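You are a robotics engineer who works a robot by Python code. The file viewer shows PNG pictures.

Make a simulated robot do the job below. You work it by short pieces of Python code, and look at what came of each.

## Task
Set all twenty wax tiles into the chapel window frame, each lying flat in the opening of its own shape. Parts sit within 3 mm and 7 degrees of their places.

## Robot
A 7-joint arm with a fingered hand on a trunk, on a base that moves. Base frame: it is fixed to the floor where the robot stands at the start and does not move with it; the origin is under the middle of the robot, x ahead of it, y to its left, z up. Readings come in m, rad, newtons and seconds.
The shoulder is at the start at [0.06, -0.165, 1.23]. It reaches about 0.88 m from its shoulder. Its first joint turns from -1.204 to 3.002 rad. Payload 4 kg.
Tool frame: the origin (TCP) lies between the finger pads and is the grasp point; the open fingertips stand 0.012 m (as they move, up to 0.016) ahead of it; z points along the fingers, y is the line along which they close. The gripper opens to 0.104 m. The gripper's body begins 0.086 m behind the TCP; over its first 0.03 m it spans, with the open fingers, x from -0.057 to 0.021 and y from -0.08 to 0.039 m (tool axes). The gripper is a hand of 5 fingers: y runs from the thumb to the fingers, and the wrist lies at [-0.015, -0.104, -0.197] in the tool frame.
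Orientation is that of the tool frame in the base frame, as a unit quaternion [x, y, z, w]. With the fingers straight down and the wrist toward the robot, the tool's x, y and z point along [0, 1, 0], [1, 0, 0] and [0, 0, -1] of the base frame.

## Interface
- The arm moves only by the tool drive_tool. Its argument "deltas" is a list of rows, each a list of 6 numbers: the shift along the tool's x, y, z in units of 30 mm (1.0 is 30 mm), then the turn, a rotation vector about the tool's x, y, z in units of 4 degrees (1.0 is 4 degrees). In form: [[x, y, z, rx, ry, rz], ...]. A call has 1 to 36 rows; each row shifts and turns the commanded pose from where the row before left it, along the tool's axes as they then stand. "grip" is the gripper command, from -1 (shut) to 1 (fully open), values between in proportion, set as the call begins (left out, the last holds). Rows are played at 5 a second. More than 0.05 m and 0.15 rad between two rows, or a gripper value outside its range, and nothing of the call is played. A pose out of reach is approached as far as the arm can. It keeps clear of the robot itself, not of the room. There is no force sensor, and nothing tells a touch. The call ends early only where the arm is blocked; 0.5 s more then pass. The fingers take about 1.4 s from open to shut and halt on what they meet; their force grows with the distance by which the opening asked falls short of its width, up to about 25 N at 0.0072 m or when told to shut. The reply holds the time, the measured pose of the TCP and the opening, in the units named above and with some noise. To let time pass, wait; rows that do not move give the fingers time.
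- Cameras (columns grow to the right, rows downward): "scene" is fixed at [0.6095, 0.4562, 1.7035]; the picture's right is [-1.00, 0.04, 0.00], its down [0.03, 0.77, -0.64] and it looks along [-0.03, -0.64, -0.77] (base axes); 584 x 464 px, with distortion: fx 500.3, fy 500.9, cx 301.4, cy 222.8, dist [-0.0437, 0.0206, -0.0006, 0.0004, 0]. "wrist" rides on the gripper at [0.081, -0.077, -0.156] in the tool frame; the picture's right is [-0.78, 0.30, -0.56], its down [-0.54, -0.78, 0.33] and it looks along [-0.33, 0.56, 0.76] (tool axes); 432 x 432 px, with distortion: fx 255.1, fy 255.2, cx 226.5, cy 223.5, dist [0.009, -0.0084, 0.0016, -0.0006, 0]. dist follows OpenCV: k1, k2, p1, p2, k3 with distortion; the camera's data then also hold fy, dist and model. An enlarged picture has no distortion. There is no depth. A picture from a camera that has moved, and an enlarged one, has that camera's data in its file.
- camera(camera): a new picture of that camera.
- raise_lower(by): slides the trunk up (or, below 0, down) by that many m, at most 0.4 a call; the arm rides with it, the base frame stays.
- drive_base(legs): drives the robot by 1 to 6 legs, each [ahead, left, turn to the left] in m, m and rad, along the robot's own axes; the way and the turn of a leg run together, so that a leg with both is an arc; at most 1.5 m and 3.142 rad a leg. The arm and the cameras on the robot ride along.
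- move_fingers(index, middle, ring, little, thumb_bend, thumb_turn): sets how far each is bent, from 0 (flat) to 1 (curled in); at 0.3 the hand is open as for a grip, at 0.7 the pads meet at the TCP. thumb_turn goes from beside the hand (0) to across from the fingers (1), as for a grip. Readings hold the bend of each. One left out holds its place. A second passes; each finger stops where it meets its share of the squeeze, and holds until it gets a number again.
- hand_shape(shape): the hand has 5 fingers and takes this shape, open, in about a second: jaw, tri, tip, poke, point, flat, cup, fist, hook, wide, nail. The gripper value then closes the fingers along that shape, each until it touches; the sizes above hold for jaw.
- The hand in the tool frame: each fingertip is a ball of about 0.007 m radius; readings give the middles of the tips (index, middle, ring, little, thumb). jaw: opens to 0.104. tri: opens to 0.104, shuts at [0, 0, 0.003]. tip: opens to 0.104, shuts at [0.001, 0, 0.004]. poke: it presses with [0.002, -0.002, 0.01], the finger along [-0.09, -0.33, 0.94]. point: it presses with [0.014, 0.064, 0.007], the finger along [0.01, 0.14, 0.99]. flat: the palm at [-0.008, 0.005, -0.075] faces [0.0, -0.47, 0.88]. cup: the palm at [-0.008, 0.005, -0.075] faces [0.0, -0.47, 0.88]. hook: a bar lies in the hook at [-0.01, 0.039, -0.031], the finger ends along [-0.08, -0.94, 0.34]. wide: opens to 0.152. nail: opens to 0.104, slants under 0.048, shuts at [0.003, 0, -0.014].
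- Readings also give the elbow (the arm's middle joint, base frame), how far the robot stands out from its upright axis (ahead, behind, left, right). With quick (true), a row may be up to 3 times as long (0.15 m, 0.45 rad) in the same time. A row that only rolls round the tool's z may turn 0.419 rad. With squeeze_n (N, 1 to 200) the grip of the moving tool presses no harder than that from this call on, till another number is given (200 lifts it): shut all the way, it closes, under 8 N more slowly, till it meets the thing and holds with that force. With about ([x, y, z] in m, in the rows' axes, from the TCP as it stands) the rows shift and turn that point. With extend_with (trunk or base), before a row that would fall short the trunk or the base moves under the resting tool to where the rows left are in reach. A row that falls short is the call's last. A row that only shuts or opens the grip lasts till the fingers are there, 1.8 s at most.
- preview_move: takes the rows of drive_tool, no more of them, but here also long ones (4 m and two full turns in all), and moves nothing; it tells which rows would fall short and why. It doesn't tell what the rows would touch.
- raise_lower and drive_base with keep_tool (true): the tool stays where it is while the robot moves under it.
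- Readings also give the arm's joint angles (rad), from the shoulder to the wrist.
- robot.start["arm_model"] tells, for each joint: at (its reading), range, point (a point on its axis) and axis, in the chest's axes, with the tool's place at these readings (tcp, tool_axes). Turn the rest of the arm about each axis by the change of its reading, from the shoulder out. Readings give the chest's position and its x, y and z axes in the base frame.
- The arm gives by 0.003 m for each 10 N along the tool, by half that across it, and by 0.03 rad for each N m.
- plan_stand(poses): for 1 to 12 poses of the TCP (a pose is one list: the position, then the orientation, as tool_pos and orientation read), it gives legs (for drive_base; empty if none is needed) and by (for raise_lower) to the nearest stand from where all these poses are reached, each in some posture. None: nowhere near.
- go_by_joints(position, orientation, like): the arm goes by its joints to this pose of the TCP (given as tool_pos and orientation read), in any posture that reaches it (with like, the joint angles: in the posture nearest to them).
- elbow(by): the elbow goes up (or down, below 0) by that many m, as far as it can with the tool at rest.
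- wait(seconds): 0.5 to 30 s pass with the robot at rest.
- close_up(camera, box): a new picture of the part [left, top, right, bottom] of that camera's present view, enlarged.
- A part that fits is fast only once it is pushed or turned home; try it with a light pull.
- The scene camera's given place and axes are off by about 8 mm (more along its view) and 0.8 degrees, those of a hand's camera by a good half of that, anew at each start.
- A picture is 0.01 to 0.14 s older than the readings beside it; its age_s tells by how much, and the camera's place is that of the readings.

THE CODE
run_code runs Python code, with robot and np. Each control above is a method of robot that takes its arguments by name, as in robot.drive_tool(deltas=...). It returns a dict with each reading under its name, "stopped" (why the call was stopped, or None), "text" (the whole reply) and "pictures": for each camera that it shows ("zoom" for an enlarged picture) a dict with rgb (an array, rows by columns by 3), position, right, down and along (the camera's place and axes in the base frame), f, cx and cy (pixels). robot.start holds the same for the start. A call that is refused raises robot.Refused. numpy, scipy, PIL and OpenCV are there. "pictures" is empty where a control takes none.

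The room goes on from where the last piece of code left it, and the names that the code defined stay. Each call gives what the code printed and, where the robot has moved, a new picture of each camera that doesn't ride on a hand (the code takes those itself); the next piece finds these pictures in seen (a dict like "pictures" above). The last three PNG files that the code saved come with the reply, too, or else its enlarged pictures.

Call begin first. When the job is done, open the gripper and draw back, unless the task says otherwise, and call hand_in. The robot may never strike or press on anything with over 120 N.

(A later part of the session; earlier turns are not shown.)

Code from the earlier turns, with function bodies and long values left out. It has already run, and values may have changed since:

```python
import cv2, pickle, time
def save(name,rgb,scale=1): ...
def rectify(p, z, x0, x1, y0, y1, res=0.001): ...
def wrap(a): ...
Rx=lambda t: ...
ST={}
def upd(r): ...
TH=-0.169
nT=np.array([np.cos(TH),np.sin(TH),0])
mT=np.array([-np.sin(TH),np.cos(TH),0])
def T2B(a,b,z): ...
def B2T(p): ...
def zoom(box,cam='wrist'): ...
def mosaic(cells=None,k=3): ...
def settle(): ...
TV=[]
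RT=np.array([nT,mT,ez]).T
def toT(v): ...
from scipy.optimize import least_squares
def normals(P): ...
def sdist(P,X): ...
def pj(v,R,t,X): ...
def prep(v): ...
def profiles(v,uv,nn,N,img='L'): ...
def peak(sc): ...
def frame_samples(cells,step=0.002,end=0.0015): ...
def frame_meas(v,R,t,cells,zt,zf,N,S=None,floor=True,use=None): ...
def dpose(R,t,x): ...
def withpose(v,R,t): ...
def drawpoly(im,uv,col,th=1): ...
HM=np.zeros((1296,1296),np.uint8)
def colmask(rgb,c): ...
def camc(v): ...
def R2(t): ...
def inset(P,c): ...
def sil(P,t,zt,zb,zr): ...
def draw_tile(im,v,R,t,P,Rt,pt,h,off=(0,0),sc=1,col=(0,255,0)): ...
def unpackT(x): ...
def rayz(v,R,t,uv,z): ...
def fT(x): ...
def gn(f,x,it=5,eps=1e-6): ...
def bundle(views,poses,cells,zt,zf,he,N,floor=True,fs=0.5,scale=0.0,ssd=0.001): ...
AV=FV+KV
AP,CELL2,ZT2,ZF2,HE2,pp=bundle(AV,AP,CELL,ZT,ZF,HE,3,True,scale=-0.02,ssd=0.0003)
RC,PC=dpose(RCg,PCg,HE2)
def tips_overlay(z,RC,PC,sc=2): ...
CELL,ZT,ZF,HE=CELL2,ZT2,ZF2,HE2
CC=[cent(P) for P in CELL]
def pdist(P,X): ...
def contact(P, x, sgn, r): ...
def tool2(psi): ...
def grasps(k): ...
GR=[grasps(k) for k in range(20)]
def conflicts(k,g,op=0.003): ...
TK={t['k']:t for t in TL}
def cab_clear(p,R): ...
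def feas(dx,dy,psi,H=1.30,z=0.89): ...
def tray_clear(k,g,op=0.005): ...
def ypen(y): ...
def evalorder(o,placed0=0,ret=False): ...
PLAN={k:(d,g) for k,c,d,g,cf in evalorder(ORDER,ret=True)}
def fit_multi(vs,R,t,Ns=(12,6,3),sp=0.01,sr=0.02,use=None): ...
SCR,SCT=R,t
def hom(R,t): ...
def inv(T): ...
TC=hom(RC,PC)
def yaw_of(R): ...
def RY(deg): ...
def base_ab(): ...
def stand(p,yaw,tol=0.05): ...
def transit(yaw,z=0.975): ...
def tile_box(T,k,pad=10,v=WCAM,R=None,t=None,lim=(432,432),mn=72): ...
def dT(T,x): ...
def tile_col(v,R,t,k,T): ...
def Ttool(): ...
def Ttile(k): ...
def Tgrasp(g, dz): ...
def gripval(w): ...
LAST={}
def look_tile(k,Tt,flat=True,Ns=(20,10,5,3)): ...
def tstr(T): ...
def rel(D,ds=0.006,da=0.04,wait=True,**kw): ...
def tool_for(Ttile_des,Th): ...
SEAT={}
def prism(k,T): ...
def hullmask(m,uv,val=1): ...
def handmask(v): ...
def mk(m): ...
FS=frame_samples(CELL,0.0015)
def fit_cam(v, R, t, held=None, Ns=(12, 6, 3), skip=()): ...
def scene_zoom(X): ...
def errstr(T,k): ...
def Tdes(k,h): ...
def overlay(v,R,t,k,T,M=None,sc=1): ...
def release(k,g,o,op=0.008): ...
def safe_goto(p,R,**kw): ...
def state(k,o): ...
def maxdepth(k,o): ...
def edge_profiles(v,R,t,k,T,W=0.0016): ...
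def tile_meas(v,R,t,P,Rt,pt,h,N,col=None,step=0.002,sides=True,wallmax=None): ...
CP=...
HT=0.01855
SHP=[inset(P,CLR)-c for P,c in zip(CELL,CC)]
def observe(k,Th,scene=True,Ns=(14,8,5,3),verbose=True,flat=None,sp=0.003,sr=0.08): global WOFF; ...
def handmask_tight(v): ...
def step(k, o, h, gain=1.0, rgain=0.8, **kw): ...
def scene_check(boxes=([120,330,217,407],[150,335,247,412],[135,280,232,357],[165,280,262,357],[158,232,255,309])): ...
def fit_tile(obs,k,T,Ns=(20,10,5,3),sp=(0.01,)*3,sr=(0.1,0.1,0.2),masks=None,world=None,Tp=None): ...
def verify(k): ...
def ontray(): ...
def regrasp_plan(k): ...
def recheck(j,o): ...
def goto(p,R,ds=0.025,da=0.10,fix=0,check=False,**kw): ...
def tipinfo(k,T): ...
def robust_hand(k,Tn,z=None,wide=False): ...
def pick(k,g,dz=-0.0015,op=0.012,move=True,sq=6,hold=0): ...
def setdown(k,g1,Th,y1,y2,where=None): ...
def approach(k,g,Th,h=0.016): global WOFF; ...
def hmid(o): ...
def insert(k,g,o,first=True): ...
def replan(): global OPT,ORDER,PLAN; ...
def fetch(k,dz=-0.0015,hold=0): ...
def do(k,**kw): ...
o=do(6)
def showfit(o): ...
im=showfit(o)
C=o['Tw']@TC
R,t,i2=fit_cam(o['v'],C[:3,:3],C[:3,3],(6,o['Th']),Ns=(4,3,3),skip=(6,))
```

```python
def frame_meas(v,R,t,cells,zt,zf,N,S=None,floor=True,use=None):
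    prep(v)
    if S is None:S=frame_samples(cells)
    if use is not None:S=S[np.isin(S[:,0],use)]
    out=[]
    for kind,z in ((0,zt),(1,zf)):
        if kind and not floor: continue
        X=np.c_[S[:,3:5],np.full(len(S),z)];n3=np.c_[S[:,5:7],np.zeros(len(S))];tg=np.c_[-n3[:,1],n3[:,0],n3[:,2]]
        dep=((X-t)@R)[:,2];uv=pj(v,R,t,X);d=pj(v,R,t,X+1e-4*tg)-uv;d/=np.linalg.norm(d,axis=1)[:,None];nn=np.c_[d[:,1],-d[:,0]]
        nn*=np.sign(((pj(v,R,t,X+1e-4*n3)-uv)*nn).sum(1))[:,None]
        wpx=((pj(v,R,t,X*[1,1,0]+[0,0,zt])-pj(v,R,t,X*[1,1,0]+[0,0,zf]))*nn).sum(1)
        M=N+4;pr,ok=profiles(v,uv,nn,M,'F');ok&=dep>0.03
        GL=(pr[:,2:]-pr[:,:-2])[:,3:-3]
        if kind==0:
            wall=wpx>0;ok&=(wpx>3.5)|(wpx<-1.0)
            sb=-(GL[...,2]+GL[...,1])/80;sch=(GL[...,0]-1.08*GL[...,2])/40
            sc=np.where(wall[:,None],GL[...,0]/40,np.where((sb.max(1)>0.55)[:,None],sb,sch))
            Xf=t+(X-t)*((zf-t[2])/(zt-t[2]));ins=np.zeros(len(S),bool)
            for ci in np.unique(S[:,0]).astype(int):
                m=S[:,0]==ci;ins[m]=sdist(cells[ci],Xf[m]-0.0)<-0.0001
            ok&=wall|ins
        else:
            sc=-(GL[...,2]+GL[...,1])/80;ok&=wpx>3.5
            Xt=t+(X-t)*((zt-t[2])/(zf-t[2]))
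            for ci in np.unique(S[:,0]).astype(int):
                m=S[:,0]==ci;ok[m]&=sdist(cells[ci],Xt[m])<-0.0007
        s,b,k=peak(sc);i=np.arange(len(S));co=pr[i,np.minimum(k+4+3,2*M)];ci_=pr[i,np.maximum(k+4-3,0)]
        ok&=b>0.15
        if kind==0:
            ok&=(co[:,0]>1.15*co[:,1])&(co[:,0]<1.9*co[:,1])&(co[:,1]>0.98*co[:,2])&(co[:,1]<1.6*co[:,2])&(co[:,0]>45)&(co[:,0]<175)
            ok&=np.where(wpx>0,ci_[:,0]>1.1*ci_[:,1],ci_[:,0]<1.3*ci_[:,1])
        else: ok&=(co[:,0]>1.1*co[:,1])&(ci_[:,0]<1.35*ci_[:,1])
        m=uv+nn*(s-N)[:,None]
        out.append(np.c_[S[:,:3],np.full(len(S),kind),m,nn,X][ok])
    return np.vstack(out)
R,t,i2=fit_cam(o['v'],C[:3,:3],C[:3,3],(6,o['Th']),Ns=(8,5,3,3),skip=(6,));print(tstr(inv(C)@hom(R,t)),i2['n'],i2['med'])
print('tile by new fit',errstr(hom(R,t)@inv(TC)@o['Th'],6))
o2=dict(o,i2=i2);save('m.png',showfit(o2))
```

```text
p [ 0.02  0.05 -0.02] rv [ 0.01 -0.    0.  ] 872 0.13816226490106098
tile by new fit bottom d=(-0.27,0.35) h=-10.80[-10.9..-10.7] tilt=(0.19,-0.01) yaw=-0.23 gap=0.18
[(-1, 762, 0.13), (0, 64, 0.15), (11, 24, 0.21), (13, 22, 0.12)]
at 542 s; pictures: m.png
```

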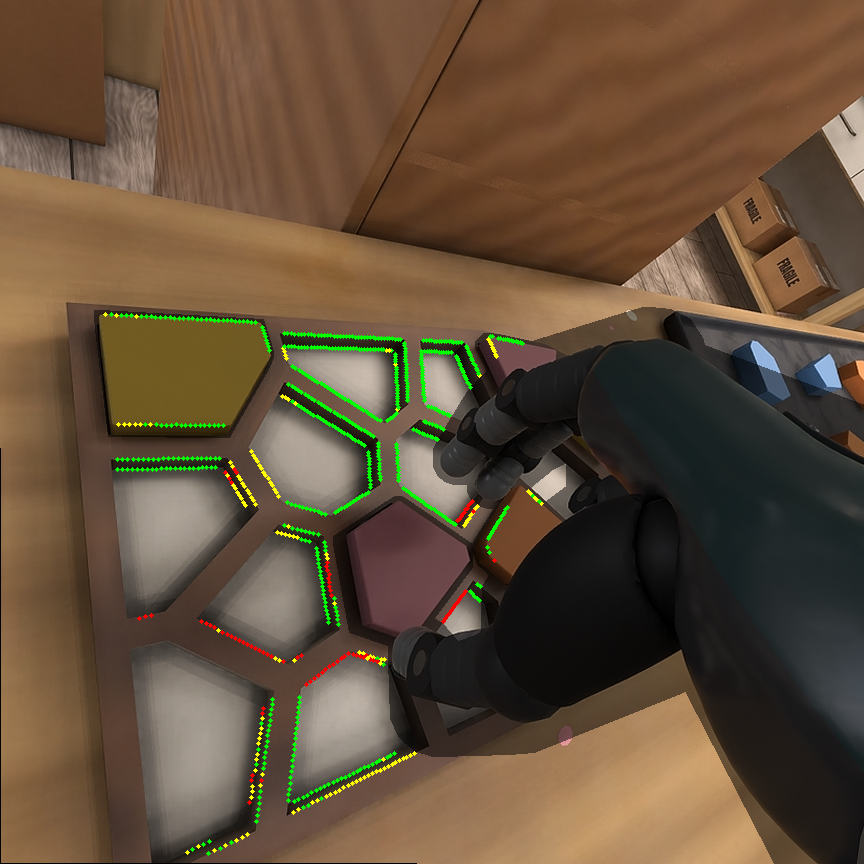

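```python
def edge_res(v,R,t,use):
    M=frame_meas(v,R,t,CELL,ZT,ZF,3,FS,True,use);M=M[mk(cv2.dilate(handmask(v),np.ones((9,9))))(M[:,4:6])];r=((pj(v,R,t,M[:,8:11])-M[:,4:6])*M[:,6:8]).sum(1);o=[]
    for c,e,kd in np.unique(M[:,[0,1,3]],axis=0):
        m=(M[:,0]==c)&(M[:,1]==e)&(M[:,3]==kd)
        if m.sum()>4: o.append((int(c),int(e),int(kd),round(float(np.median(r[m])),2)))
    return o
print(edge_res(o['v'],R,t,[1,2,3,7,4]))
settle();v=mosaic([(0,0),(0,1),(1,0),(1,1)],2);R,t,i2=fit_cam(v,R,t,(6,o['Th']),Ns=(8,5,3,3),skip=(6,));print(tstr(inv(C)@hom(R,t)),i2['n'],i2['med'])
print(edge_res(v,R,t,[1,2,3,7,4]));print('tile by new fit',errstr(hom(R,t)@inv(TC)@o['Th'],6))
z=zoom([60,250,220,410]);im=cv2.resize(z['rgb'],None,fx=2,fy=2,interpolation=cv2.INTER_CUBIC)
for P in CELL: drawpoly(im,(pj(z,R,t,np.c_[P,np.full(len(P),ZT)])+0.5)*2-0.5,(0,255,0))
save('m.png',im)
```

```text
[(1, 2, 0, -0.63), (1, 2, 1, -0.55), (1, 3, 0, 0.18), (1, 3, 1, -0.03), (2, 0, 0, -0.32), (2, 0, 1, 0.25), (2, 1, 0, 0.03), (2, 1, 1, 0.35), (3, 1, 0, 0.34), (3, 1, 1, -0.02), (3, 2, 0, -0.15), (3, 2, 1, -0.4), (3, 4, 0, 0.78), (4, 0, 0, -0.05), (4, 1, 0, -0.08), (4, 2, 0, -0.0), (4, 2, 1, 0.16), (4, 3, 0, -0.07), (4, 3, 1, -0.14), (4, 5, 0, 0.36), (7, 0, 0, -0.42), (7, 0, 1, -0.14), (7, 2, 0, 0.58), (7, 2, 1, -0.73), (7, 3, 0, -0.95), (7, 4, 0, 0.0)]
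p [-0.09  0.04  0.12] rv [ 0.02  0.01 -0.01] 874 0.13556678639703557
[(1, 2, 0, -0.6), (1, 2, 1, -0.64), (1, 3, 0, 0.19), (1, 3, 1, -0.05), (2, 0, 0, -0.36), (2, 0, 1, 0.27), (2, 1, 0, 0.0), (2, 1, 1, 0.75), (3, 1, 0, 0.31), (3, 1, 1, 0.01), (3, 2, 0, -0.18), (3, 2, 1, -0.31), (3, 4, 0, 0.78), (4, 0, 0, -0.06), (4, 1, 0, 0.03), (4, 2, 0, -0.02), (4, 2, 1, 0.19), (4, 3, 0, -0.07), (4, 3, 1, -0.14), (4, 5, 0, 0.36), (7, 0, 0, -0.51), (7, 0, 1, -0.13), (7, 2, 0, 0.6), (7, 2, 1, -0.73), (7, 3, 0, -0.94), (7, 4, 0, -0.01)]
tile by new fit bottom d=(-0.19,0.30) h=-10.94[-11.0..-10.9] tilt=(0.18,-0.00) yaw=-0.22 gap=0.27
at 543 s; pictures: scene, m.png
```

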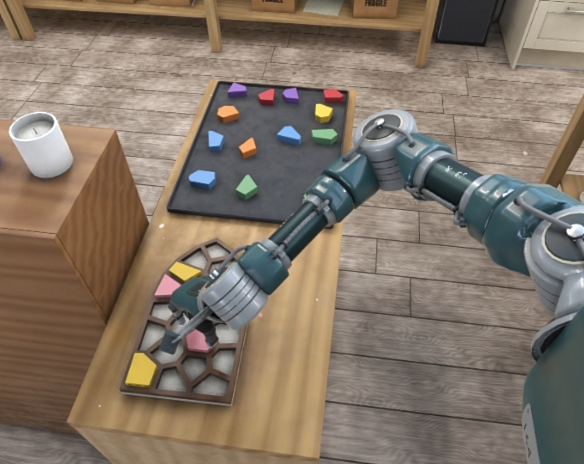

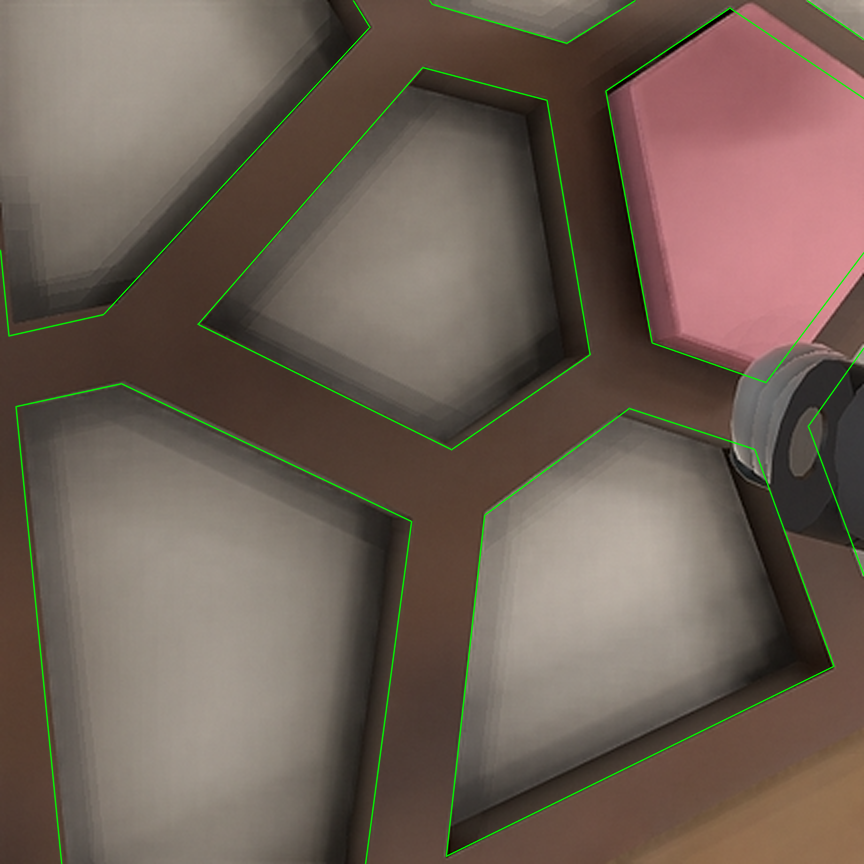

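```python
def refit(v,R,t,use,fs,its=4,N=3,foc=False):
    for it in range(its):
        M=frame_meas(v,R,t,CELL,ZT,ZF,N,FS,True,use);M=M[mk(i2['m'])(M[:,4:6])]
        f=lambda x:((pj(v,*dpose(R,t,x),M[:,8:11])-M[:,4:6])*M[:,6:8]).sum(1)
        x=least_squares(f,np.zeros(6),loss='cauchy',f_scale=fs,x_scale=[1e-3]*3+[3e-3]*3).x;r=f(x);R,t=dpose(R,t,x)
    print(len(M),np.median(np.abs(r)),np.sqrt(np.mean(r**2)),tstr(inv(C)@hom(R,t)));return R,t
use=[j for j in range(20) if j not in SEAT]
for fs in (0.5,3):
    R1,t1=refit(v,R,t,use,fs)
print(edge_res(v,R1,t1,[1,2,3,7,4]))
R1,t1=refit(z,R,t,[1,2,3,7],1.0) if False else (R1,t1)
for vi in (0,3,5,8,10):
    print(vi,edge_res(AV[vi],*AP[vi],[1,3,7]))
save('m.png',np.zeros((8,8,3),np.uint8))
```

```text
767 0.1347910070422099 0.4818071479243175 p [-0.44  0.14  0.1 ] rv [ 0.04  0.09 -0.04]
763 0.167388925962177 0.4866135441842234 p [-0.37  0.41  0.08] rv [ 0.1   0.09 -0.03]
[(1, 2, 0, -0.52), (1, 2, 1, -0.66), (1, 3, 0, 0.67), (1, 3, 1, 0.24), (2, 0, 0, -0.51), (2, 0, 1, 0.17), (2, 1, 0, -0.16), (2, 1, 1, 0.44), (3, 1, 0, 0.23), (3, 1, 1, -0.12), (3, 2, 0, 0.01), (3, 2, 1, -0.12), (3, 4, 0, 0.62), (4, 0, 0, -0.24), (4, 1, 0, -0.17), (4, 2, 0, -0.09), (4, 2, 1, 0.09), (4, 3, 0, 0.0), (4, 3, 1, -0.1), (4, 5, 0, 0.29), (7, 0, 0, -0.62), (7, 0, 1, -0.2), (7, 2, 0, 0.68), (7, 2, 1, -0.71), (7, 3, 0, -0.76), (7, 4, 0, 0.15)]
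0 [(1, 1, 0, 0.04), (1, 2, 0, 0.03), (1, 3, 0, 0.03), (1, 3, 1, -0.03), (1, 4, 0, -0.01), (1, 4, 1, 0.03), (3, 0, 0, -0.28), (3, 1, 0, -0.02), (3, 3, 0, -0.01), (3, 3, 1, 0.01), (3, 4, 0, -0.03), (3, 4, 1, -0.02), (7, 1, 0, 0.05), (7, 2, 0, -0.05), (7, 3, 0, 2.0), (7, 3, 1, 0.01), (7, 4, 0, 0.01), (7, 4, 1, -0.0)]
3 [(1, 1, 0, -0.03), (1, 2, 0, 0.04), (1, 3, 0, -0.04), (1, 3, 1, -0.05), (1, 4, 1, -0.0), (3, 0, 0, -0.19), (3, 1, 0, 0.01), (3, 2, 0, 0.07), (3, 2, 1, 0.05), (3, 3, 0, -0.05), (3, 3, 1, -0.01), (3, 4, 0, 1.0), (3, 4, 1, 0.2), (7, 0, 0, -2.5), (7, 1, 0, 0.03), (7, 3, 0, 0.09), (7, 3, 1, -0.05), (7, 4, 0, -0.06), (7, 4, 1, -0.01)]
5 [(1, 1, 0, -0.05), (1, 2, 0, -0.01), (1, 3, 0, 0.01), (1, 3, 1, 0.0), (1, 4, 0, -0.01), (1, 4, 1, 0.04), (3, 0, 0, -0.07), (3, 1, 0, -0.04), (3, 2, 0, 0.01), (3, 3, 0, 0.02), (3, 3, 1, 0.02), (3, 4, 0, -0.1), (3, 4, 1, -0.06), (7, 0, 0, -2.5), (7, 1, 0, 0.01), (7, 2, 0, -0.05), (7, 3, 0, -0.06), (7, 3, 1, -0.06), (7, 4, 0, -0.01), (7, 4, 1, 0.03)]
8 [(1, 1, 0, 0.02), (1, 2, 0, 0.08), (1, 3, 0, 0.08), (1, 3, 1, -0.01), (1, 4, 0, -0.01), (1, 4, 1, -0.01), (3, 0, 0, -0.16), (3, 1, 0, 0.01), (3, 3, 0, -0.0), (3, 3, 1, -0.03), (7, 0, 0, -2.16), (7, 1, 0, 0.03), (7, 3, 0, 0.12), (7, 3, 1, -0.02), (7, 4, 0, 0.07), (7, 4, 1, -0.04)]
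10 [(1, 1, 0, -0.04), (1, 2, 0, 0.02), (1, 3, 0, -0.06), (1, 3, 1, -0.02), (1, 4, 0, -0.04), (1, 4, 1, 0.09), (3, 0, 0, -0.13), (3, 1, 0, -0.0), (3, 2, 0, -0.1), (3, 3, 0, -0.03), (3, 3, 1, 0.02), (3, 4, 0, -0.32), (3, 4, 1, -0.05), (7, 1, 0, -0.05), (7, 2, 0, -0.08), (7, 3, 0, -0.13), (7, 3, 1, -0.07), (7, 4, 0, -0.02), (7, 4, 1, 0.1)]
at 543 s; pictures: m.png
```

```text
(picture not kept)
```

```python
o=do(4)
```

```text
== tile 4 orange
regrasp 4 pick 31 cost 27 [ 29. -28.  -6.] put -15 again 84
seen vs map p [-0.24  0.09  0.8 ] rv [ 0.03  0.08 -0.19] [246] 0.13
closing p [0.98 0.76 0.27] rv [-0.8   0.32  0.16] score [155, 155, 155, 154] med 0.17 tip z [-6.2 -5.5 -3.9] dist [5.4 7.  5.3] w 0.0451 0.0499
held low p [ 0.02  0.   -0.04] rv [-0.04  0.11  0.02] score [150, 150, 149, 149] med 0.18 tip z [-6.2 -5.5 -3.8] dist [5.4 7.  5.3]
lifted p [-0.25  0.07 -0.06] rv [1.19 0.4  0.06] score [147, 147, 147, 147] med 0.18 tip z [-5.7 -5.3 -4. ] dist [5.5 6.7 5.4]
set down p [ 0.2   0.15 -0.07] rv [-0.55 -0.68  0.01] p [597.38 -71.9  879.78] rv [ -0.31   0.63 113.82] [234] 0.21
seen vs map p [-0.91  1.8  -0.02] rv [-0.    0.01  0.16] [213] 0.11
closing p [-0.72  0.54 -0.07] rv [-0.36  0.44  0.04] score [144, 144, 143, 143] med 0.16 tip z [-5.7 -5.9 -4.2] dist [6.3 6.  5.2] w 0.0395 0.0451
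lifted p [0.02 0.19 0.21] rv [-0.24  0.38  0.14] score [158, 158, 157, 157] med 0.16 tip z [-5.7 -6.1 -4.4] dist [6.4 6.1 5.1]
carried p [-0.07 -0.07 -0.34] rv [ 0.18 -0.27  0.12] score [133, 132, 131, 130] med 0.15 tip z [-5.5 -5.7 -4.1] dist [6.4 6.1 5. ]
bottom d=(-1.65,-1.50) h=17.34[17.0..17.6] tilt=(0.02,0.53) yaw=-0.21 gap=-1.36 | tile 180 0.14 fr 752/484 0.12 sc 82 0.32 dz 0.2
bottom d=(-0.82,-1.44) h=5.72[5.7..5.8] tilt=(0.15,0.13) yaw=-0.22 gap=-1.02 | tile 183 0.14 fr 704/415 0.16 sc 86 0.41 dz 0.2 slip 0.2/0.2 arm 1.4/0.2
bottom d=(-0.16,0.10) h=1.71[1.7..1.7] tilt=(0.03,0.09) yaw=-0.18 gap=0.42 | tile 185 0.12 fr 650/387 0.14 sc 87 0.18 dz 0.1 slip 0.0/0.1 arm 1.1/0.1
max depth 4.5
bottom d=(-0.03,-0.00) h=-1.48[-1.7..-1.2] tilt=(-0.08,-0.46) yaw=0.30 gap=0.56 | tile 130 0.20 fr 641/380 0.15 sc 60 0.24 dz 0.1 slip 0.1/0.2 arm 0.3/0.6
bottom d=(0.06,-0.08) h=-3.83[-4.0..-3.7] tilt=(0.02,0.30) yaw=0.21 gap=0.48 | tile 130 0.22 fr 627/366 0.15 sc 61 0.28 dz 0.1 slip 0.1/0.2 arm 0.3/0.4
bottom d=(0.29,0.25) h=-10.10[-10.5..-9.8] tilt=(0.26,0.71) yaw=-0.21 gap=0.23 | tile 146 0.13 fr 805/538 0.11 sc 60 0.17 dz -0.1
SEATED 4 above floor 0.16 tilt 0.76 | flat fit gap 0.29 med 0.18 inl 183
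at 621 s; pictures: scene, m.png
```

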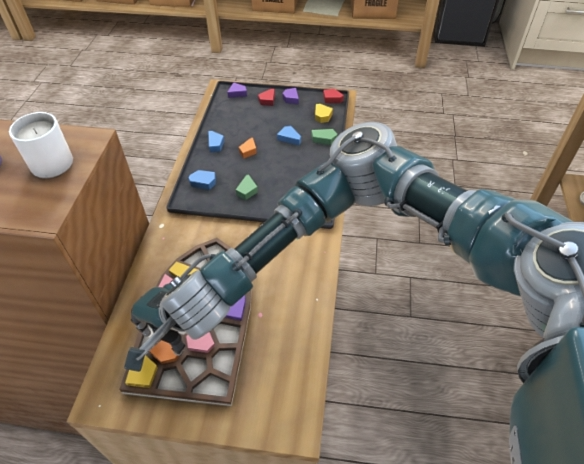

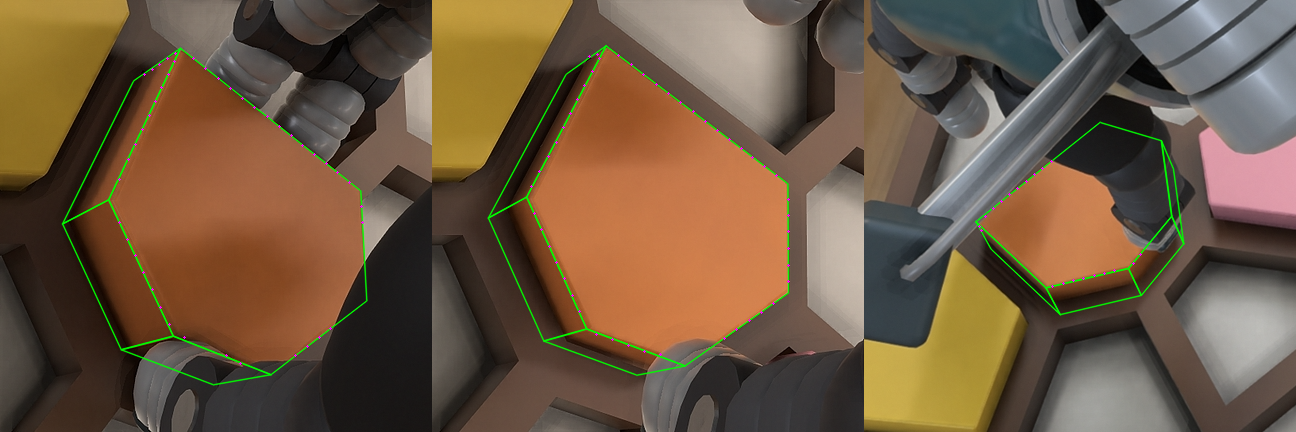

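```python
o=do(3)
```

```text
== tile 3 green
seen vs map p [-1.22 -1.16 -0.23] rv [-0.04 -0.07 -0.14] [208] 0.11
closing p [-1.02 -0.38  0.29] rv [-0.17  0.16 -0.94] score [131, 131, 131, 131] med 0.17 tip z [-6.1 -5.6 -4.7] dist [6.6 6.  6.5] w 0.0344 0.0406
lifted p [-0.05 -0.03 -0.12] rv [0.32 0.34 0.23] score [121, 121, 121, 121] med 0.20 tip z [-5.5 -5.7 -5.3] dist [6.9 6.4 3.9]
carried p [-0.15 -0.73 -0.17] rv [-0.4  -1.01  0.2 ] score [120, 120, 120, 120] med 0.17 tip z [-6.3 -5.7 -4.1] dist [6.  6.  4.5]
bottom d=(0.55,-0.01) h=17.33[16.9..17.6] tilt=(-0.90,0.12) yaw=-0.10 gap=0.15 | tile 141 0.19 fr 586/424 0.19 sc 174 0.43 dz 0.2
bottom d=(0.80,-0.95) h=5.62[5.6..5.6] tilt=(0.04,-0.06) yaw=0.17 gap=-0.57 | tile 148 0.19 fr 487/369 0.18 sc 164 0.30 dz -0.1 slip 0.0/0.5 arm 1.3/0.3
bottom d=(0.00,0.11) h=2.39[2.2..2.6] tilt=(0.41,0.09) yaw=0.39 gap=0.43 | tile 151 0.17 fr 441/346 0.15 sc 175 0.33 dz -0.0 slip 0.1/0.5 arm 0.5/0.1
max depth 3.7
bottom d=(0.59,0.02) h=-2.29[-2.4..-2.1] tilt=(-0.27,0.27) yaw=0.04 gap=0.12 | tile 113 0.21 fr 425/334 0.16 sc 103 0.30 dz 0.1 slip 0.1/0.7 arm 0.9/0.3
bottom d=(-0.05,-0.49) h=-3.46[-3.7..-3.2] tilt=(-0.38,0.56) yaw=-0.02 gap=0.16 | tile 111 0.22 fr 421/331 0.26 sc 102 0.36 dz 0.3 slip 0.3/0.3 arm 0.5/0.3
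bottom d=(-0.19,-0.26) h=-10.46[-10.5..-10.4] tilt=(-0.12,-0.10) yaw=0.57 gap=0.19 | tile 124 0.13 fr 620/425 0.19 sc 89 0.16 dz 0.3
SEATED 3 above floor -0.20 tilt 0.16 | flat fit gap 0.22 med 0.17 inl 207
at 660 s; pictures: scene, m.png
```

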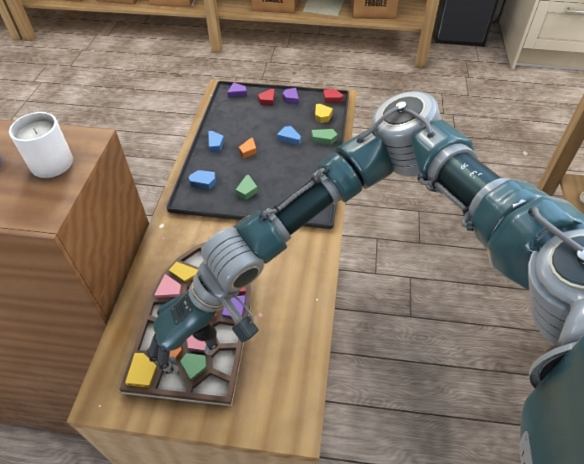

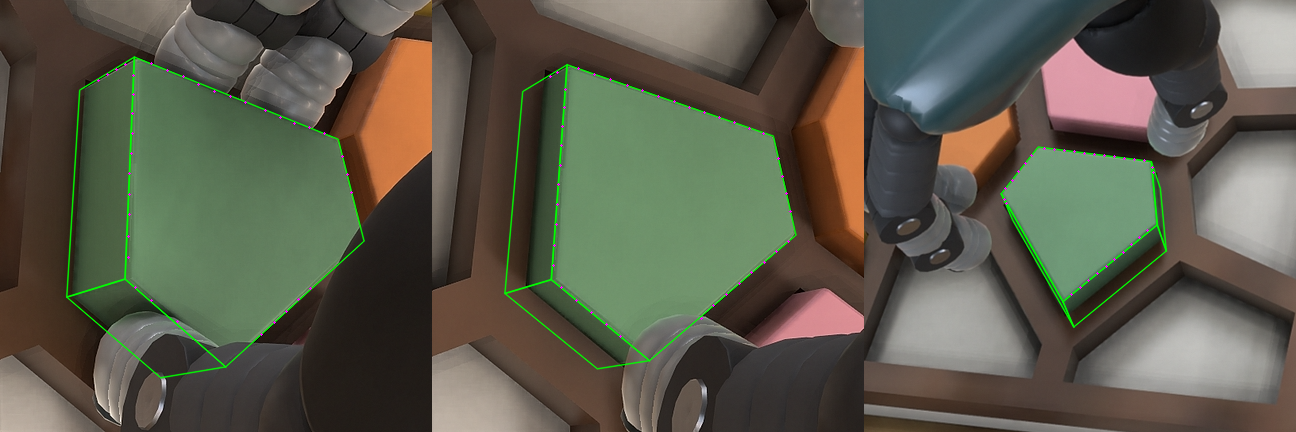

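```python
def outline_meas(v,R,t,P,N,step=0.002):
    prep(v);n,L=normals(P);X=[];E=[]
    for e in range(len(P)):
        if (t[:2]-P[e])@n[e]>-0.004: continue
        m=int((L[e]-0.004)/step)
        for s in (0.002+(np.arange(m)+0.5)/m*(L[e]-0.004))/L[e]: X.append(np.r_[P[e]*(1-s)+P[(e+1)%len(P)]*s,ZT]);E.append((e,s))
    if not X: return np.zeros((0,9))
    X=np.array(X);E=np.array(E);n3=np.c_[n[E[:,0].astype(int)],np.zeros(len(X))];tg=np.c_[-n3[:,1],n3[:,0],n3[:,2]]
    uv=pj(v,R,t,X);d=pj(v,R,t,X+1e-4*tg)-uv;d/=np.linalg.norm(d,axis=1)[:,None];nn=np.c_[d[:,1],-d[:,0]];nn*=np.sign(((pj(v,R,t,X+1e-4*n3)-uv)*nn).sum(1))[:,None]
    M=N+4;pr,ok=profiles(v,uv,nn,M,'F');ok&=((X-t)@R)[:,2]>0.03
    F=pr[...,1]+0.5*pr[...,0]-1.2*pr[...,2];s,b,k=peak((F[:,2:]-F[:,:-2])[:,3:-3]);i=np.arange(len(X));co=pr[i,np.minimum(k+7,2*M)];ci=pr[i,np.maximum(k+1,0)]
    ok&=(b>7)&(co[:,1]>1.25*co[:,2])&(co[:,0]>1.1*co[:,1])&(ci[:,0]>1.15*ci[:,1])&(ci[:,1]<1.45*ci[:,2])&(ci[:,0]<175)
    return np.c_[E,uv+nn*(s-N)[:,None],nn,X][ok]
# start: the boundary edges of the openings, moved out by one bar width
allV=np.vstack(CELL);lines=[]
for P in CELL:
    n,L=normals(P)
    for e in range(len(P)):
        if L[e]>0.0075 and ((allV-P[e])@n[e]).max()<0.004: lines.append((np.arctan2(n[e,1],n[e,0]),n[e],(P[e]+P[(e+1)%len(P)])/2,L[e]))
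lines.sort(key=lambda x:x[0]);grp=[]
for l in lines:
    if grp and abs(l[0]-grp[-1][-1][0])<0.05: grp[-1].append(l)
    else: grp.append([l])
LN=[]
for gp in grp:
    w_=np.array([l[3] for l in gp]);n=np.sum([l[1]*l[3] for l in gp],0);n/=np.linalg.norm(n);LN.append((n,np.average([l[2]@n for l in gp],weights=w_)+0.009))
print(len(LN),[round(np.degrees(np.arctan2(n[1],n[0])),1) for n,d in LN])
OUT=np.array([np.linalg.solve(np.array([LN[i-1][0],LN[i][0]]),[LN[i-1][1],LN[i][1]]) for i in range(len(LN))])
for N in (8,4,3):
    Ms=[]
    for v,(R,t) in zip(AV,AP):
        M=outline_meas(v,R,t,OUT,N);Ms.append(M[mk(cv2.dilate(HM,np.ones((15,15))))(M[:,2:4])])
    def f(x):
        P=OUT+x.reshape(-1,2);o=[]
        for v,(R,t),M in zip(AV,AP,Ms):
            e=M[:,0].astype(int);X=P[e]*(1-M[:,1:2])+P[(e+1)%len(P)]*M[:,1:2];o.append(((pj(v,R,t,np.c_[X,np.full(len(X),ZT)])-M[:,2:4])*M[:,4:6]).sum(1))
        return np.r_[np.concatenate(o),x/0.002]
    s=least_squares(f,np.zeros(OUT.size),loss='cauchy',f_scale=0.7,x_scale=1e-3);print(np.median(np.abs(s.fun)),np.bincount(np.vstack(Ms)[:,0].astype(int)),np.abs(s.x).max());OUT=OUT+s.x.reshape(-1,2)
im=rectify(toT(withpose(AV[8],*AP[8])),ZT,0.66,0.89,-0.10,0.30,0.0004);T=OUT@RT[:2,:2];drawpoly(im,np.c_[(0.30-T[:,1])/0.0004,(0.89-T[:,0])/0.0004],(0,255,0));save('m.png',im)
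```

```text
11 [np.float64(-164.4), np.float64(-147.9), np.float64(-132.2), np.float64(-65.2), np.float64(-49.0), np.float64(-32.9), np.float64(-16.7), np.float64(-8.6), np.float64(81.3), np.float64(171.5), np.float64(179.4)]
0.06456740987104365 [ 87  99 158 129 166 161 143 671 544 156  36] 0.004830924208567838
0.056156334005072625 [ 84  95 159 129 157 160 146 673 545 154  43] 4.8547262813848315e-05
0.05591087596790994 [ 84  95 159 129 158 160 145 674 545 154  43] 1.3782797651949824e-05
at 660 s; pictures: m.png
```

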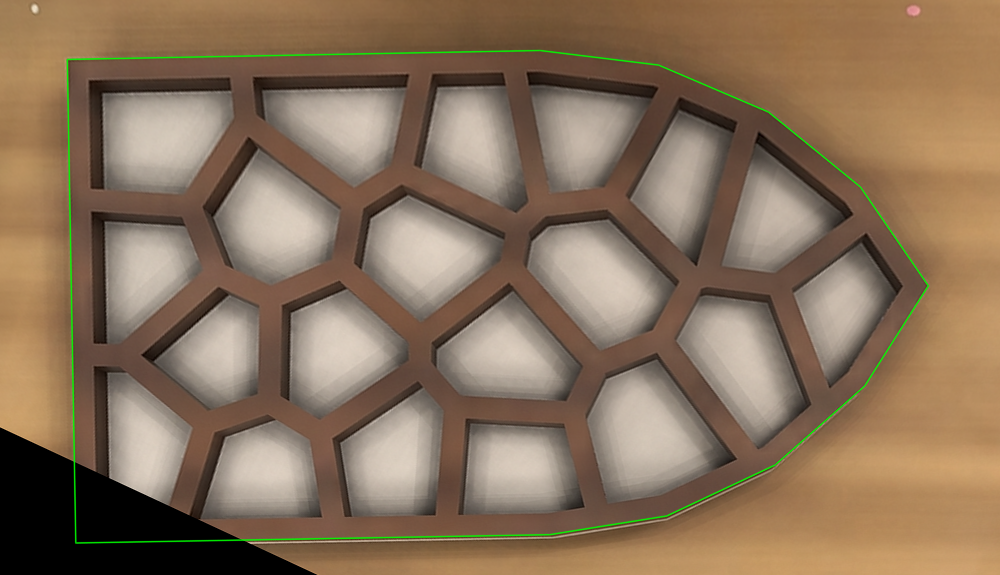

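```python
def fit_cam(v,R,t,held=None,Ns=(12,6,3,3),skip=()):
    R0,t0=R,t;x=np.zeros(6);hm=handmask(v)
    if held: hullmask(hm,pj(v,RC,PC,prism(*held)))
    hm=cv2.dilate(hm,np.ones((9,9)));use=[j for j in range(20) if j not in SEAT and j not in skip];sg=np.r_[[0.002]*3,[0.005]*3]
    for N in Ns:
        hs={}
        for j,T in SEAT.items():
            X=prism(j,T);X[:,2]=X[:,2].clip(ZT)
            if ((X-t)@R)[:,2].min()>0.03: hs[j]=pj(v,R,t,X)
        m=np.zeros_like(hm)
        for uv in hs.values(): hullmask(m,uv)
        m=cv2.dilate(m,np.ones((7,7)))|hm
        M=outline_meas(v,R,t,OUT,N,0.0015);M=M[mk(m)(M[:,2:4])];A=np.c_[M[:,2:9],np.full(len(M),-2),np.ones(len(M))]
        if use:
            M=frame_meas(v,R,t,CELL,ZT,ZF,N,FS,N<7,use);M=M[mk(m)(M[:,4:6])];A=np.vstack([A,np.c_[M[:,4:11],np.full(len(M),-1),np.where(M[:,3]==0,1,0.6)]])
        for j,uv in hs.items():
            c=uv.mean(0)
            if j in skip or c.min()<-30 or c.max()>v['rgb'].shape[0]+30: continue
            T=SEAT[j];col=tile_col(v,R,t,j,T)
            if col is None: continue
            M,_=tile_meas(v,R,t,SHP[j],T[:3,:3],T[:3,3],HT,N,col,step=0.0015,sides=False,wallmax=0.008);M=M[mk(hm)(M[:,2:4])]
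            M[:,6:8]-=M[:,9:11]*0.00015*(M[:,0:1]==1)
            A=np.vstack([A,np.c_[M[:,2:6],M[:,6:9]@T[:3,:3].T+T[:3,3],np.full(len(M),j),np.where(M[:,0]==0,0.7,0.3)]])
        def f(x):
            R_,t_=dpose(R0,t0,x);return ((pj(v,R_,t_,A[:,4:7])-A[:,0:2])*A[:,2:4]).sum(1)
        for fs in [max(1,N/2)]*3+[max(0.7,N/4)]*3+[max(0.5,N/10)]*4:
            r=f(x);w=A[:,8]/np.sqrt(1+(r/fs)**2);J=np.array([(f(x+1e-6*e)-r)/1e-6 for e in np.eye(6)]).T*w[:,None]
            H=J.T@J+np.diag(1/sg**2);x=x-np.linalg.solve(H,J.T@(r*w)+x/sg**2)
        R,t=dpose(R0,t0,x)
    r=f(x);return R,t,dict(n=len(r),nf=int((A[:,7]<0).sum()),med=float(np.median(np.abs(r))),A=A,r=r,m=m)
o=verify(3);im=showfit(o)
o=do(5)
```

```text
bottom d=(-0.15,-0.23) h=-10.36[-10.5..-10.3] tilt=(-0.10,-0.23) yaw=0.54 gap=0.23 | tile 124 0.14 fr 650/452 0.14 sc 89 0.18 dz 0.3
SEATED 3 above floor -0.10 tilt 0.25 | flat fit gap 0.25 med 0.19 inl 209
[(-2, 28, 0.05), (-1, 424, 0.11), (4, 26, 0.38), (6, 8, 0.42), (11, 64, 0.74), (13, 43, 0.07), (16, 57, 0.39)]
== tile 5 blue
seen vs map p [-1.67  1.13 -0.6 ] rv [0.   0.   0.04] [256] 0.12
closing p [-1.7   0.95 -0.16] rv [-0.06 -0.22  0.88] score [207, 207, 207, 207] med 0.12 tip z [-5.9 -6.  -4.4] dist [6.5 6.6 4.7] w 0.0367 0.0444
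held low p [0.21 0.28 0.13] rv [ 0.14  0.27 -0.67] score [206, 205, 205, 205] med 0.09 tip z [-5.9 -6.  -4.5] dist [6.3 6.6 5. ]
lifted p [0.17 0.17 0.  ] rv [ 0.36 -0.12 -0.15] score [200, 200, 200, 200] med 0.09 tip z [-6.  -6.  -4.6] dist [6.4 6.5 5.6]
carried p [ 0.02 -0.   -0.23] rv [-0.1   0.04 -0.07] score [194, 194, 194, 194] med 0.12 tip z [-5.7 -5.8 -4.4] dist [6.3 6.5 5.6]
bottom d=(2.02,0.38) h=15.98[15.9..16.0] tilt=(-0.09,-0.04) yaw=0.18 gap=-1.38 | tile 223 0.10 fr 855/461 0.12 sc 229 0.15 dz 0.1
bottom d=(-0.13,1.07) h=5.95[5.9..6.0] tilt=(-0.11,-0.13) yaw=0.22 gap=-0.48 | tile 222 0.10 fr 806/411 0.12 sc 234 0.26 dz 0.2 slip 0.1/0.1 arm 1.1/0.2
bottom d=(0.26,-0.48) h=2.88[2.7..3.2] tilt=(0.44,-0.21) yaw=-0.26 gap=0.18 | tile 222 0.10 fr 805/413 0.13 sc 234 0.27 dz 0.2 slip 0.0/0.1 arm 1.2/0.6
max depth 4.2
bottom d=(0.14,-0.06) h=-1.71[-2.1..-1.4] tilt=(0.62,0.04) yaw=-0.24 gap=0.36 | tile 165 0.15 fr 803/409 0.13 sc 170 0.27 dz 0.3 slip 0.3/0.6 arm 0.2/0.3
bottom d=(0.14,0.58) h=-4.00[-4.3..-3.8] tilt=(0.46,0.10) yaw=-0.22 gap=0.08 | tile 165 0.17 fr 802/402 0.14 sc 167 0.25 dz 0.4 slip 0.2/0.2 arm 0.5/0.3
bottom d=(0.64,0.82) h=-9.87[-10.4..-9.2] tilt=(0.66,-0.94) yaw=0.35 gap=-0.33 | tile 170 0.09 fr 842/469 0.11 sc 160 0.18 dz 0.2
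SEATED 5 above floor 0.39 tilt 1.14 | flat fit gap 0.08 med 0.24 inl 328
at 705 s; pictures: scene, m.png
```

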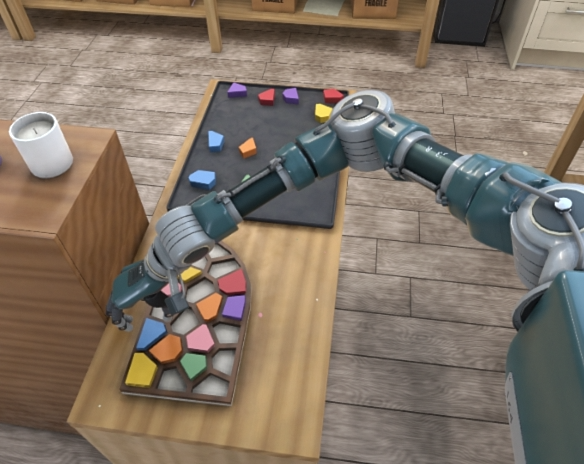

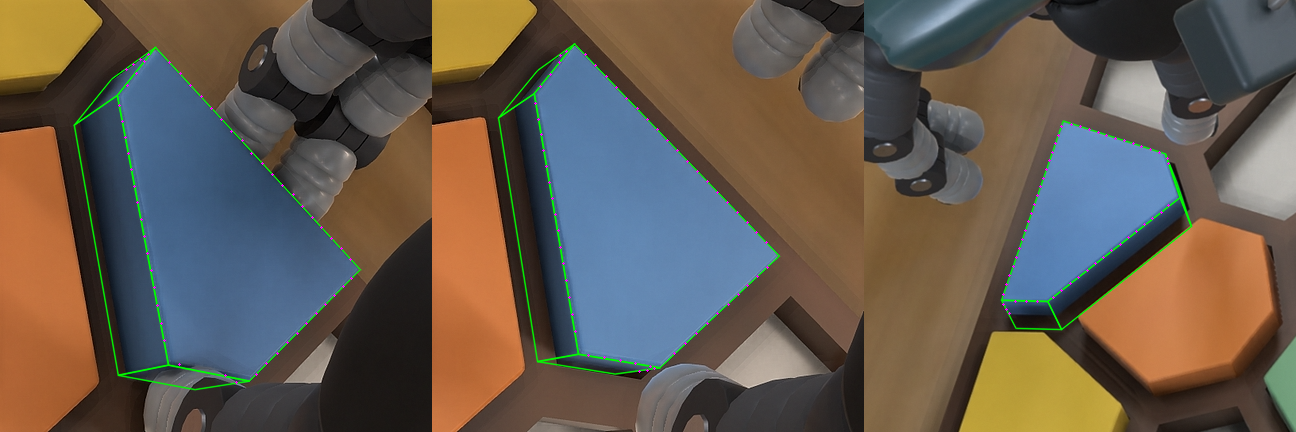

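```python
def pick(k,g,dz=-0.0015,op=0.012,move=True,sq=6,hold=0,tilt=0):
    yaw=np.degrees(wrap(np.radians(g['ps'])+TK[k]['th']));ims=[]
    G=lambda h:Tgrasp(g,h)@hom(Rx(np.radians(tilt)),[0,0.0015,0])
    Tg=Ttile(k)@G(0.045)
    if move: transit(yaw);stand(Tg[:3,3],yaw)
    upd(robot.drive_tool(deltas=[[0]*6],grip=gripval(g['w']+op)))
    assert safe_goto(Tg[:3,3]+[0,0,0.02],Tg[:3,:3]) is not None
    goto(Tg[:3,3],Tg[:3,:3],ds=0.01)
    Tt,info=look_tile(k,inv(Ttool())@Ttile(k));LAST['ims']=ims;ims.append(LAST['im'])
    e=inv(Ttile(k))@Ttool()@Tt;print('seen vs map',tstr(e),info['n'],round(info['med'],2))
    assert info['med']<0.4 and info['inl']>120 and np.linalg.norm(e[:3,3])<0.006 and abs(e[2,3])<0.0035
    for h in (0.014,dz):
        for it in range(5):
            D=Tt@G(h)
            if it: D[:2,3]*=0.6;D[2,3]*=0.8
            r=rel(D);assert not r['stopped']
            Tp=inv(D)@Tt;Tt,info=look_tile(k,Tp,Ns=(10,6,3));E=Tt@G(h)
            assert info['med']<0.4 and info['inl']>80 and np.linalg.norm((inv(Tp)@Tt)[:3,3])<0.004
            if np.linalg.norm(E[:2,3])<0.0012 and abs(E[2,3])<(0.002 if h>0.01 else 0.0005 if dz<0 else 0.0003): break
    r=upd(robot.drive_tool(deltas=[[0]*6],grip=-1,squeeze_n=sq));settle()
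    if hold: upd(robot.wait(seconds=hold))
    T2,i=robust_hand(k,Tt);print('closing',tstr(inv(Tt)@T2),i['txt'],'w',ST['grip_width'],round(g['w'],4));ims.append(LAST['im']);LAST['Th']=T2
    save('m.png',np.hstack(ims));D=inv(Tt)@T2
    assert i['ok'] and np.linalg.norm(D[:3,3])<0.0045 and abs(np.degrees(np.arctan2(D[1,0],D[0,0])))<9,'tile moved in closing'
    rel(hom(np.eye(3),[0,0,-0.004]),ds=0.002)
    if hold:
        upd(robot.wait(seconds=hold));T3,i=robust_hand(k,T2);print('held low',tstr(inv(T2)@T3),i['txt']);assert i['ok'] and np.linalg.norm((inv(T2)@T3)[:3,3])<0.0015
    rel(hom(np.eye(3),[0,0,-0.02]),ds=0.004);rel(hom(np.eye(3),[0,0,-0.06]),ds=0.012)
    T3,i=robust_hand(k,T2);print('lifted',tstr(inv(T2)@T3),i['txt']);ims.append(LAST['im']);LAST['Th']=T3
    save('m.png',np.hstack(ims));assert i['ok'];return T3
def fetch(k,dz=-0.0015,hold=0,tilt=0):
    d,g=PLAN[k]
    if not d and not TK[k].get('staged'):
        g1,y2=regrasp_plan(k);Th=pick(k,g1,dz=-0.002,hold=3 if g1['cost']>20 else 0);setdown(k,g1,Th,g1['pk'],y2)
    elif not TK[k].get('staged'): assert not g['tcf']&ontray()
    return g,pick(k,g,dz=dz,hold=hold or (3 if g['cost']>19 else 0),tilt=tilt)
k=8;g=PLAN[k][1];T=g['tips']+CC[k];print([[round(float(pdist(SHP[j]+CC[j],t_)[0])*1000,1) for t_ in T] for j in g['cf']],g['cf'])
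g,Th=fetch(k,dz=0.0006,hold=8)
```

```text
[[53.7, 57.9, 2.5], [3.3, 3.3, 56.7]] frozenset({12, 7})
Traceback (most recent call last):
  File "code71", line 39, in <module>
    g,Th=fetch(k,dz=0.0006,hold=8)
         ~~~~~^^^^^^^^^^^^^^^^^^^^
  File "code71", line 35, in fetch
    g1,y2=regrasp_plan(k);Th=pick(k,g1,dz=-0.002,hold=3 if g1['cost']>20 else 0);setdown(k,g1,Th,g1['pk'],y2)
          ~~~~~~~~~~~~^^^
  File "code53", line 70, in regrasp_plan
    print('regrasp',k,'pick',round(best[1]['pk']),'cost',round(best[1]['cost']),np.round(best[1]['an']),'put',best[2],'again',round(best[3]));return best[1:3]
                                   ~~~~^^^
TypeError: 'NoneType' object is not subscriptable
at 705 s; pictures: none, as the robot has not moved
```

```python
def traygeo(k,g,op=0.005):
    t=TK[k];ymax=g['w']/2+0.0074+op;A=tool2(TH+np.radians(g['ps']))
    T=np.vstack([g['tips'],g['c']+np.array([[0.009,ymax],[-0.009,ymax],[0,-ymax]])@A.T])@R2(t['th']).T+t['xy'];TT=T@RT[:2,:2]
    rim=min(TT[:,0].min()-0.541,0.906-TT[:,0].max(),TT[:,1].min()+0.633,-0.148-TT[:,1].max())
    return round(rim*1000,1),{j:round(pdist(SHP[j]@R2(TK[j]['th']).T+TK[j]['xy'],T).min()*1000,1) for j in g['tcf']&ontray()}
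sel=[]
for g_ in sorted(GR[8],key=lambda g:g['cost']):
    if all(abs(wrap(np.radians(g_['ps']-h['ps'])))>0.15 for h in sel): sel.append(g_);print('place',g_['ps'],'pick',round(g_['pk']),round(g_['cost']),np.round(g_['an']),round(g_['mg']*1000,1),sorted(g_['cf']),traygeo(8,g_))
# rim height from two views of the tray's corner
ims=[]
for vi in (4,5):
    v=TV[vi];R,t=CP[vi];X=T2B(0.537,-0.637,0.87) if vi==4 else T2B(0.537,-0.3,0.87);c=pj(v,R,t,X[None])[0].astype(int);x0,y0=max(0,c[0]-150),min(996,max(0,c[1]-150))
    ims.append(cv2.resize(v['rgb'][y0:y0+300,x0:x0+300],None,fx=2,fy=2))
s=scene_zoom(np.r_[TK[8]['xy'],0.875]);save('m.png',np.hstack(ims+[cv2.resize(s['rgb'],(758,600))]))
```

```text
place -87 pick 105 10 [-7. -7. -6.] 7.9 [7, 12] (np.float64(-4.4), {})
place 93 pick -75 14 [6. 6. 7.] 6.0 [7, 12] (np.float64(-4.3), {})
place -96 pick 96 24 [  2.   2. -15.] 6.2 [7, 12] (np.float64(-4.7), {})
place 102 pick -66 30 [-3. -3. 16.] 6.1 [7, 12] (np.float64(-4.9), {})
place 18 pick -150 32 [16. 16. 17.] 7.0 [6] (np.float64(0.9), {})
place -78 pick 114 32 [-16. -16.   3.] 6.5 [7, 12] (np.float64(-2.1), {})
place -69 pick 123 35 [ 20. -25.  12.] 4.4 [7, 11, 12] (np.float64(-3.4), {})
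place -162 pick 30 38 [-17. -17. -16.] 6.2 [6] (np.float64(6.8), {})
place 69 pick -99 50 [ 30. -35. -17.] 6.0 [6, 7, 12] (np.float64(-4.6), {})
place -171 pick 21 57 [ -8.  -8. -25.] 6.1 [6] (np.float64(4.6), {})
place 9 pick -159 63 [25. 25.  8.] 6.3 [6] (np.float64(-0.0), {})
place 27 pick -141 64 [ 7.  7. 26.] 5.2 [6] (np.float64(-0.7), {})
place 111 pick -57 64 [-12. -12.  25.] 5.3 [7, 12] (np.float64(-6.1), {})
place -60 pick 132 69 [ 11. -34.  21.] 6.4 [7, 11, 12] (np.float64(-0.4), {})
place -120 pick 72 73 [26. 26. 26.] 6.5 [6, 12] (np.float64(-0.0), {})
place 159 pick -9 74 [22. 22. 28.] 5.9 [11] (np.float64(-5.0), {})
place 126 pick -42 83 [-27. -27.  -5.] 3.8 [7, 11] (np.float64(-7.5), {})
place -180 pick 12 86 [  1.   1. -34.] 6.9 [6] (np.float64(-1.4), {})
place 54 pick -114 87 [-20. -20. -32.] 4.5 [6, 12] (np.float64(-0.3), {})
place -111 pick 81 96 [17. 17. 35.] 5.9 [6, 12] (np.float64(-2.1), {})
place 0 pick -168 107 [34. 34. -1.] 6.3 [6] (np.float64(0.7), {})
at 705 s; pictures: m.png
```

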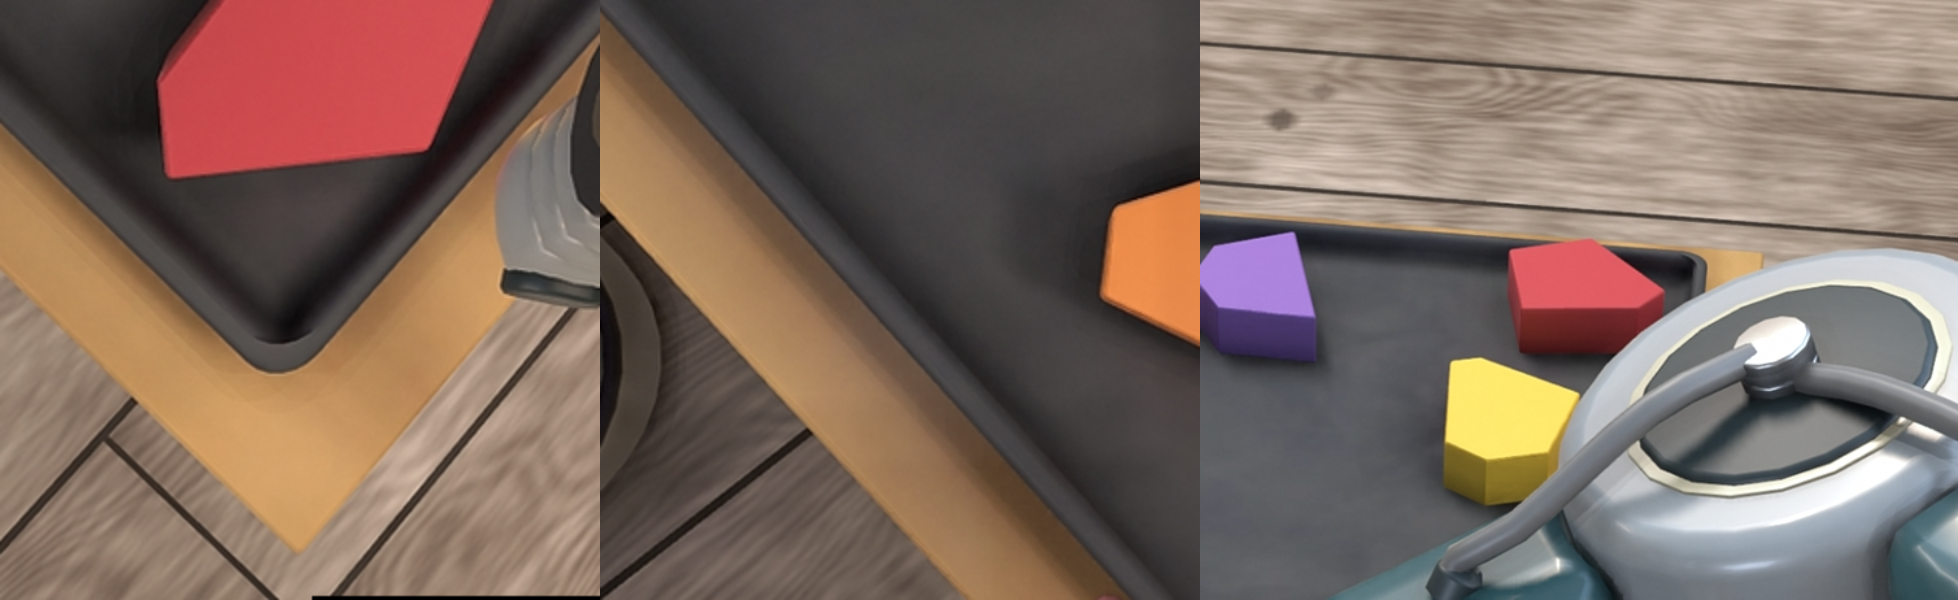

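```python
def rim_obs(v,R,t,p0,p1,nout,z=0.875):
    prep(v);s=np.linspace(0,1,60)[:,None];X=p0*(1-s)+p1*s;X[:,2]=z
    uv=pj(v,R,t,X);d=pj(v,R,t,X+1e-4*(p1-p0))-uv;d/=np.linalg.norm(d,axis=1)[:,None];nn=np.c_[d[:,1],-d[:,0]];nn*=np.sign(((pj(v,R,t,X+1e-4*nout)-uv)*nn).sum(1))[:,None]
    pr,ok=profiles(v,uv,nn,24,'F');F=pr[...,0]-pr[...,2];s_,b,k_=peak(F[:,2:]-F[:,:-2]);m=uv+nn*(s_-23)[:,None];ok&=(b>14)&(((X-t)@R)[:,2]>0.05)
    if v['rgb'].shape[0]==1296: ok&=mk(cv2.dilate(HM,np.ones((41,41))))(m)
    return m[ok]
for nm,p0,p1,nout,ax in (('front',T2B(0.533,-0.16,0),T2B(0.533,-0.62,0),-nT,0),('right',T2B(0.55,-0.641,0),T2B(0.89,-0.641,0),-mT,1),('back',T2B(0.913,-0.16,0),T2B(0.913,-0.62,0),nT,0)):
    ob=[]
    for v,(R,t) in list(zip(TV,CP))+[(s,(SCR,SCT))]:
        if (t-p0)@nout<-0.01:
            m=rim_obs(v,R,t,p0,p1,nout)
            if len(m)>4: ob.append((v,R,t,m))
    def f(x):
        o=[]
        for v,R,t,m in ob:
            X=rayz(v,R,t,m,x[2])@RT;o.append((X[:,ax]-x[0]-x[1]*(X[:,1-ax]-B2T((p0+p1)/2)[1-ax]))*1000)
        return np.concatenate(o)
    r=least_squares(f,[B2T(p0)[ax],0,0.875],loss='cauchy',f_scale=0.4,x_scale=1e-3);print(nm,len(ob),r.x,np.median(np.abs(r.fun)))
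print('tile',((SHP[8]@R2(TK[8]['th']).T+TK[8]['xy'])@RT[:2,:2]).round(4).tolist())
save('m.png',np.zeros((8,8,3),np.uint8))
```

```text
front 6 [0.5321 0.0059 0.8743] 0.05240772591171263
right 5 [-0.6403 -0.0053  0.8738] 0.05651776504003844
back 8 [0.9115 0.0065 0.8746] 0.07238124861970191
tile [[0.602, -0.6172], [0.5943, -0.5829], [0.5535, -0.5879], [0.5446, -0.5997], [0.5732, -0.628]]
at 705 s; pictures: m.png
```

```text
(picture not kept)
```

```python
g=PLAN[8][1];Th=pick(8,g,dz=0.0012,tilt=-1.35,op=0.010,hold=8)
```

```text
seen vs map p [-0.82 -1.19 -0.06] rv [-0.02 -0.11  0.23] [200] 0.14
closing p [0.22 0.37 1.47] rv [-0.33 -0.21 -0.33] score [124, 124, 124, 124] med 0.16 tip z [-3.2 -2.7 -3.3] dist [5.8 6.  4.5] w 0.0335 0.0398
held low p [0.   0.22 0.18] rv [-0.95 -0.36  0.09] score [127, 127, 127, 127] med 0.15 tip z [-2.8 -2.5 -3.8] dist [5.7 5.8 4.7]
lifted p [ 0.11  0.33 -0.  ] rv [-1.01 -0.32  0.08] score [127, 127, 127, 127] med 0.14 tip z [-2.6 -2.2 -3.7] dist [5.6 5.7 4.8]
at 746 s; pictures: scene, m.png
```

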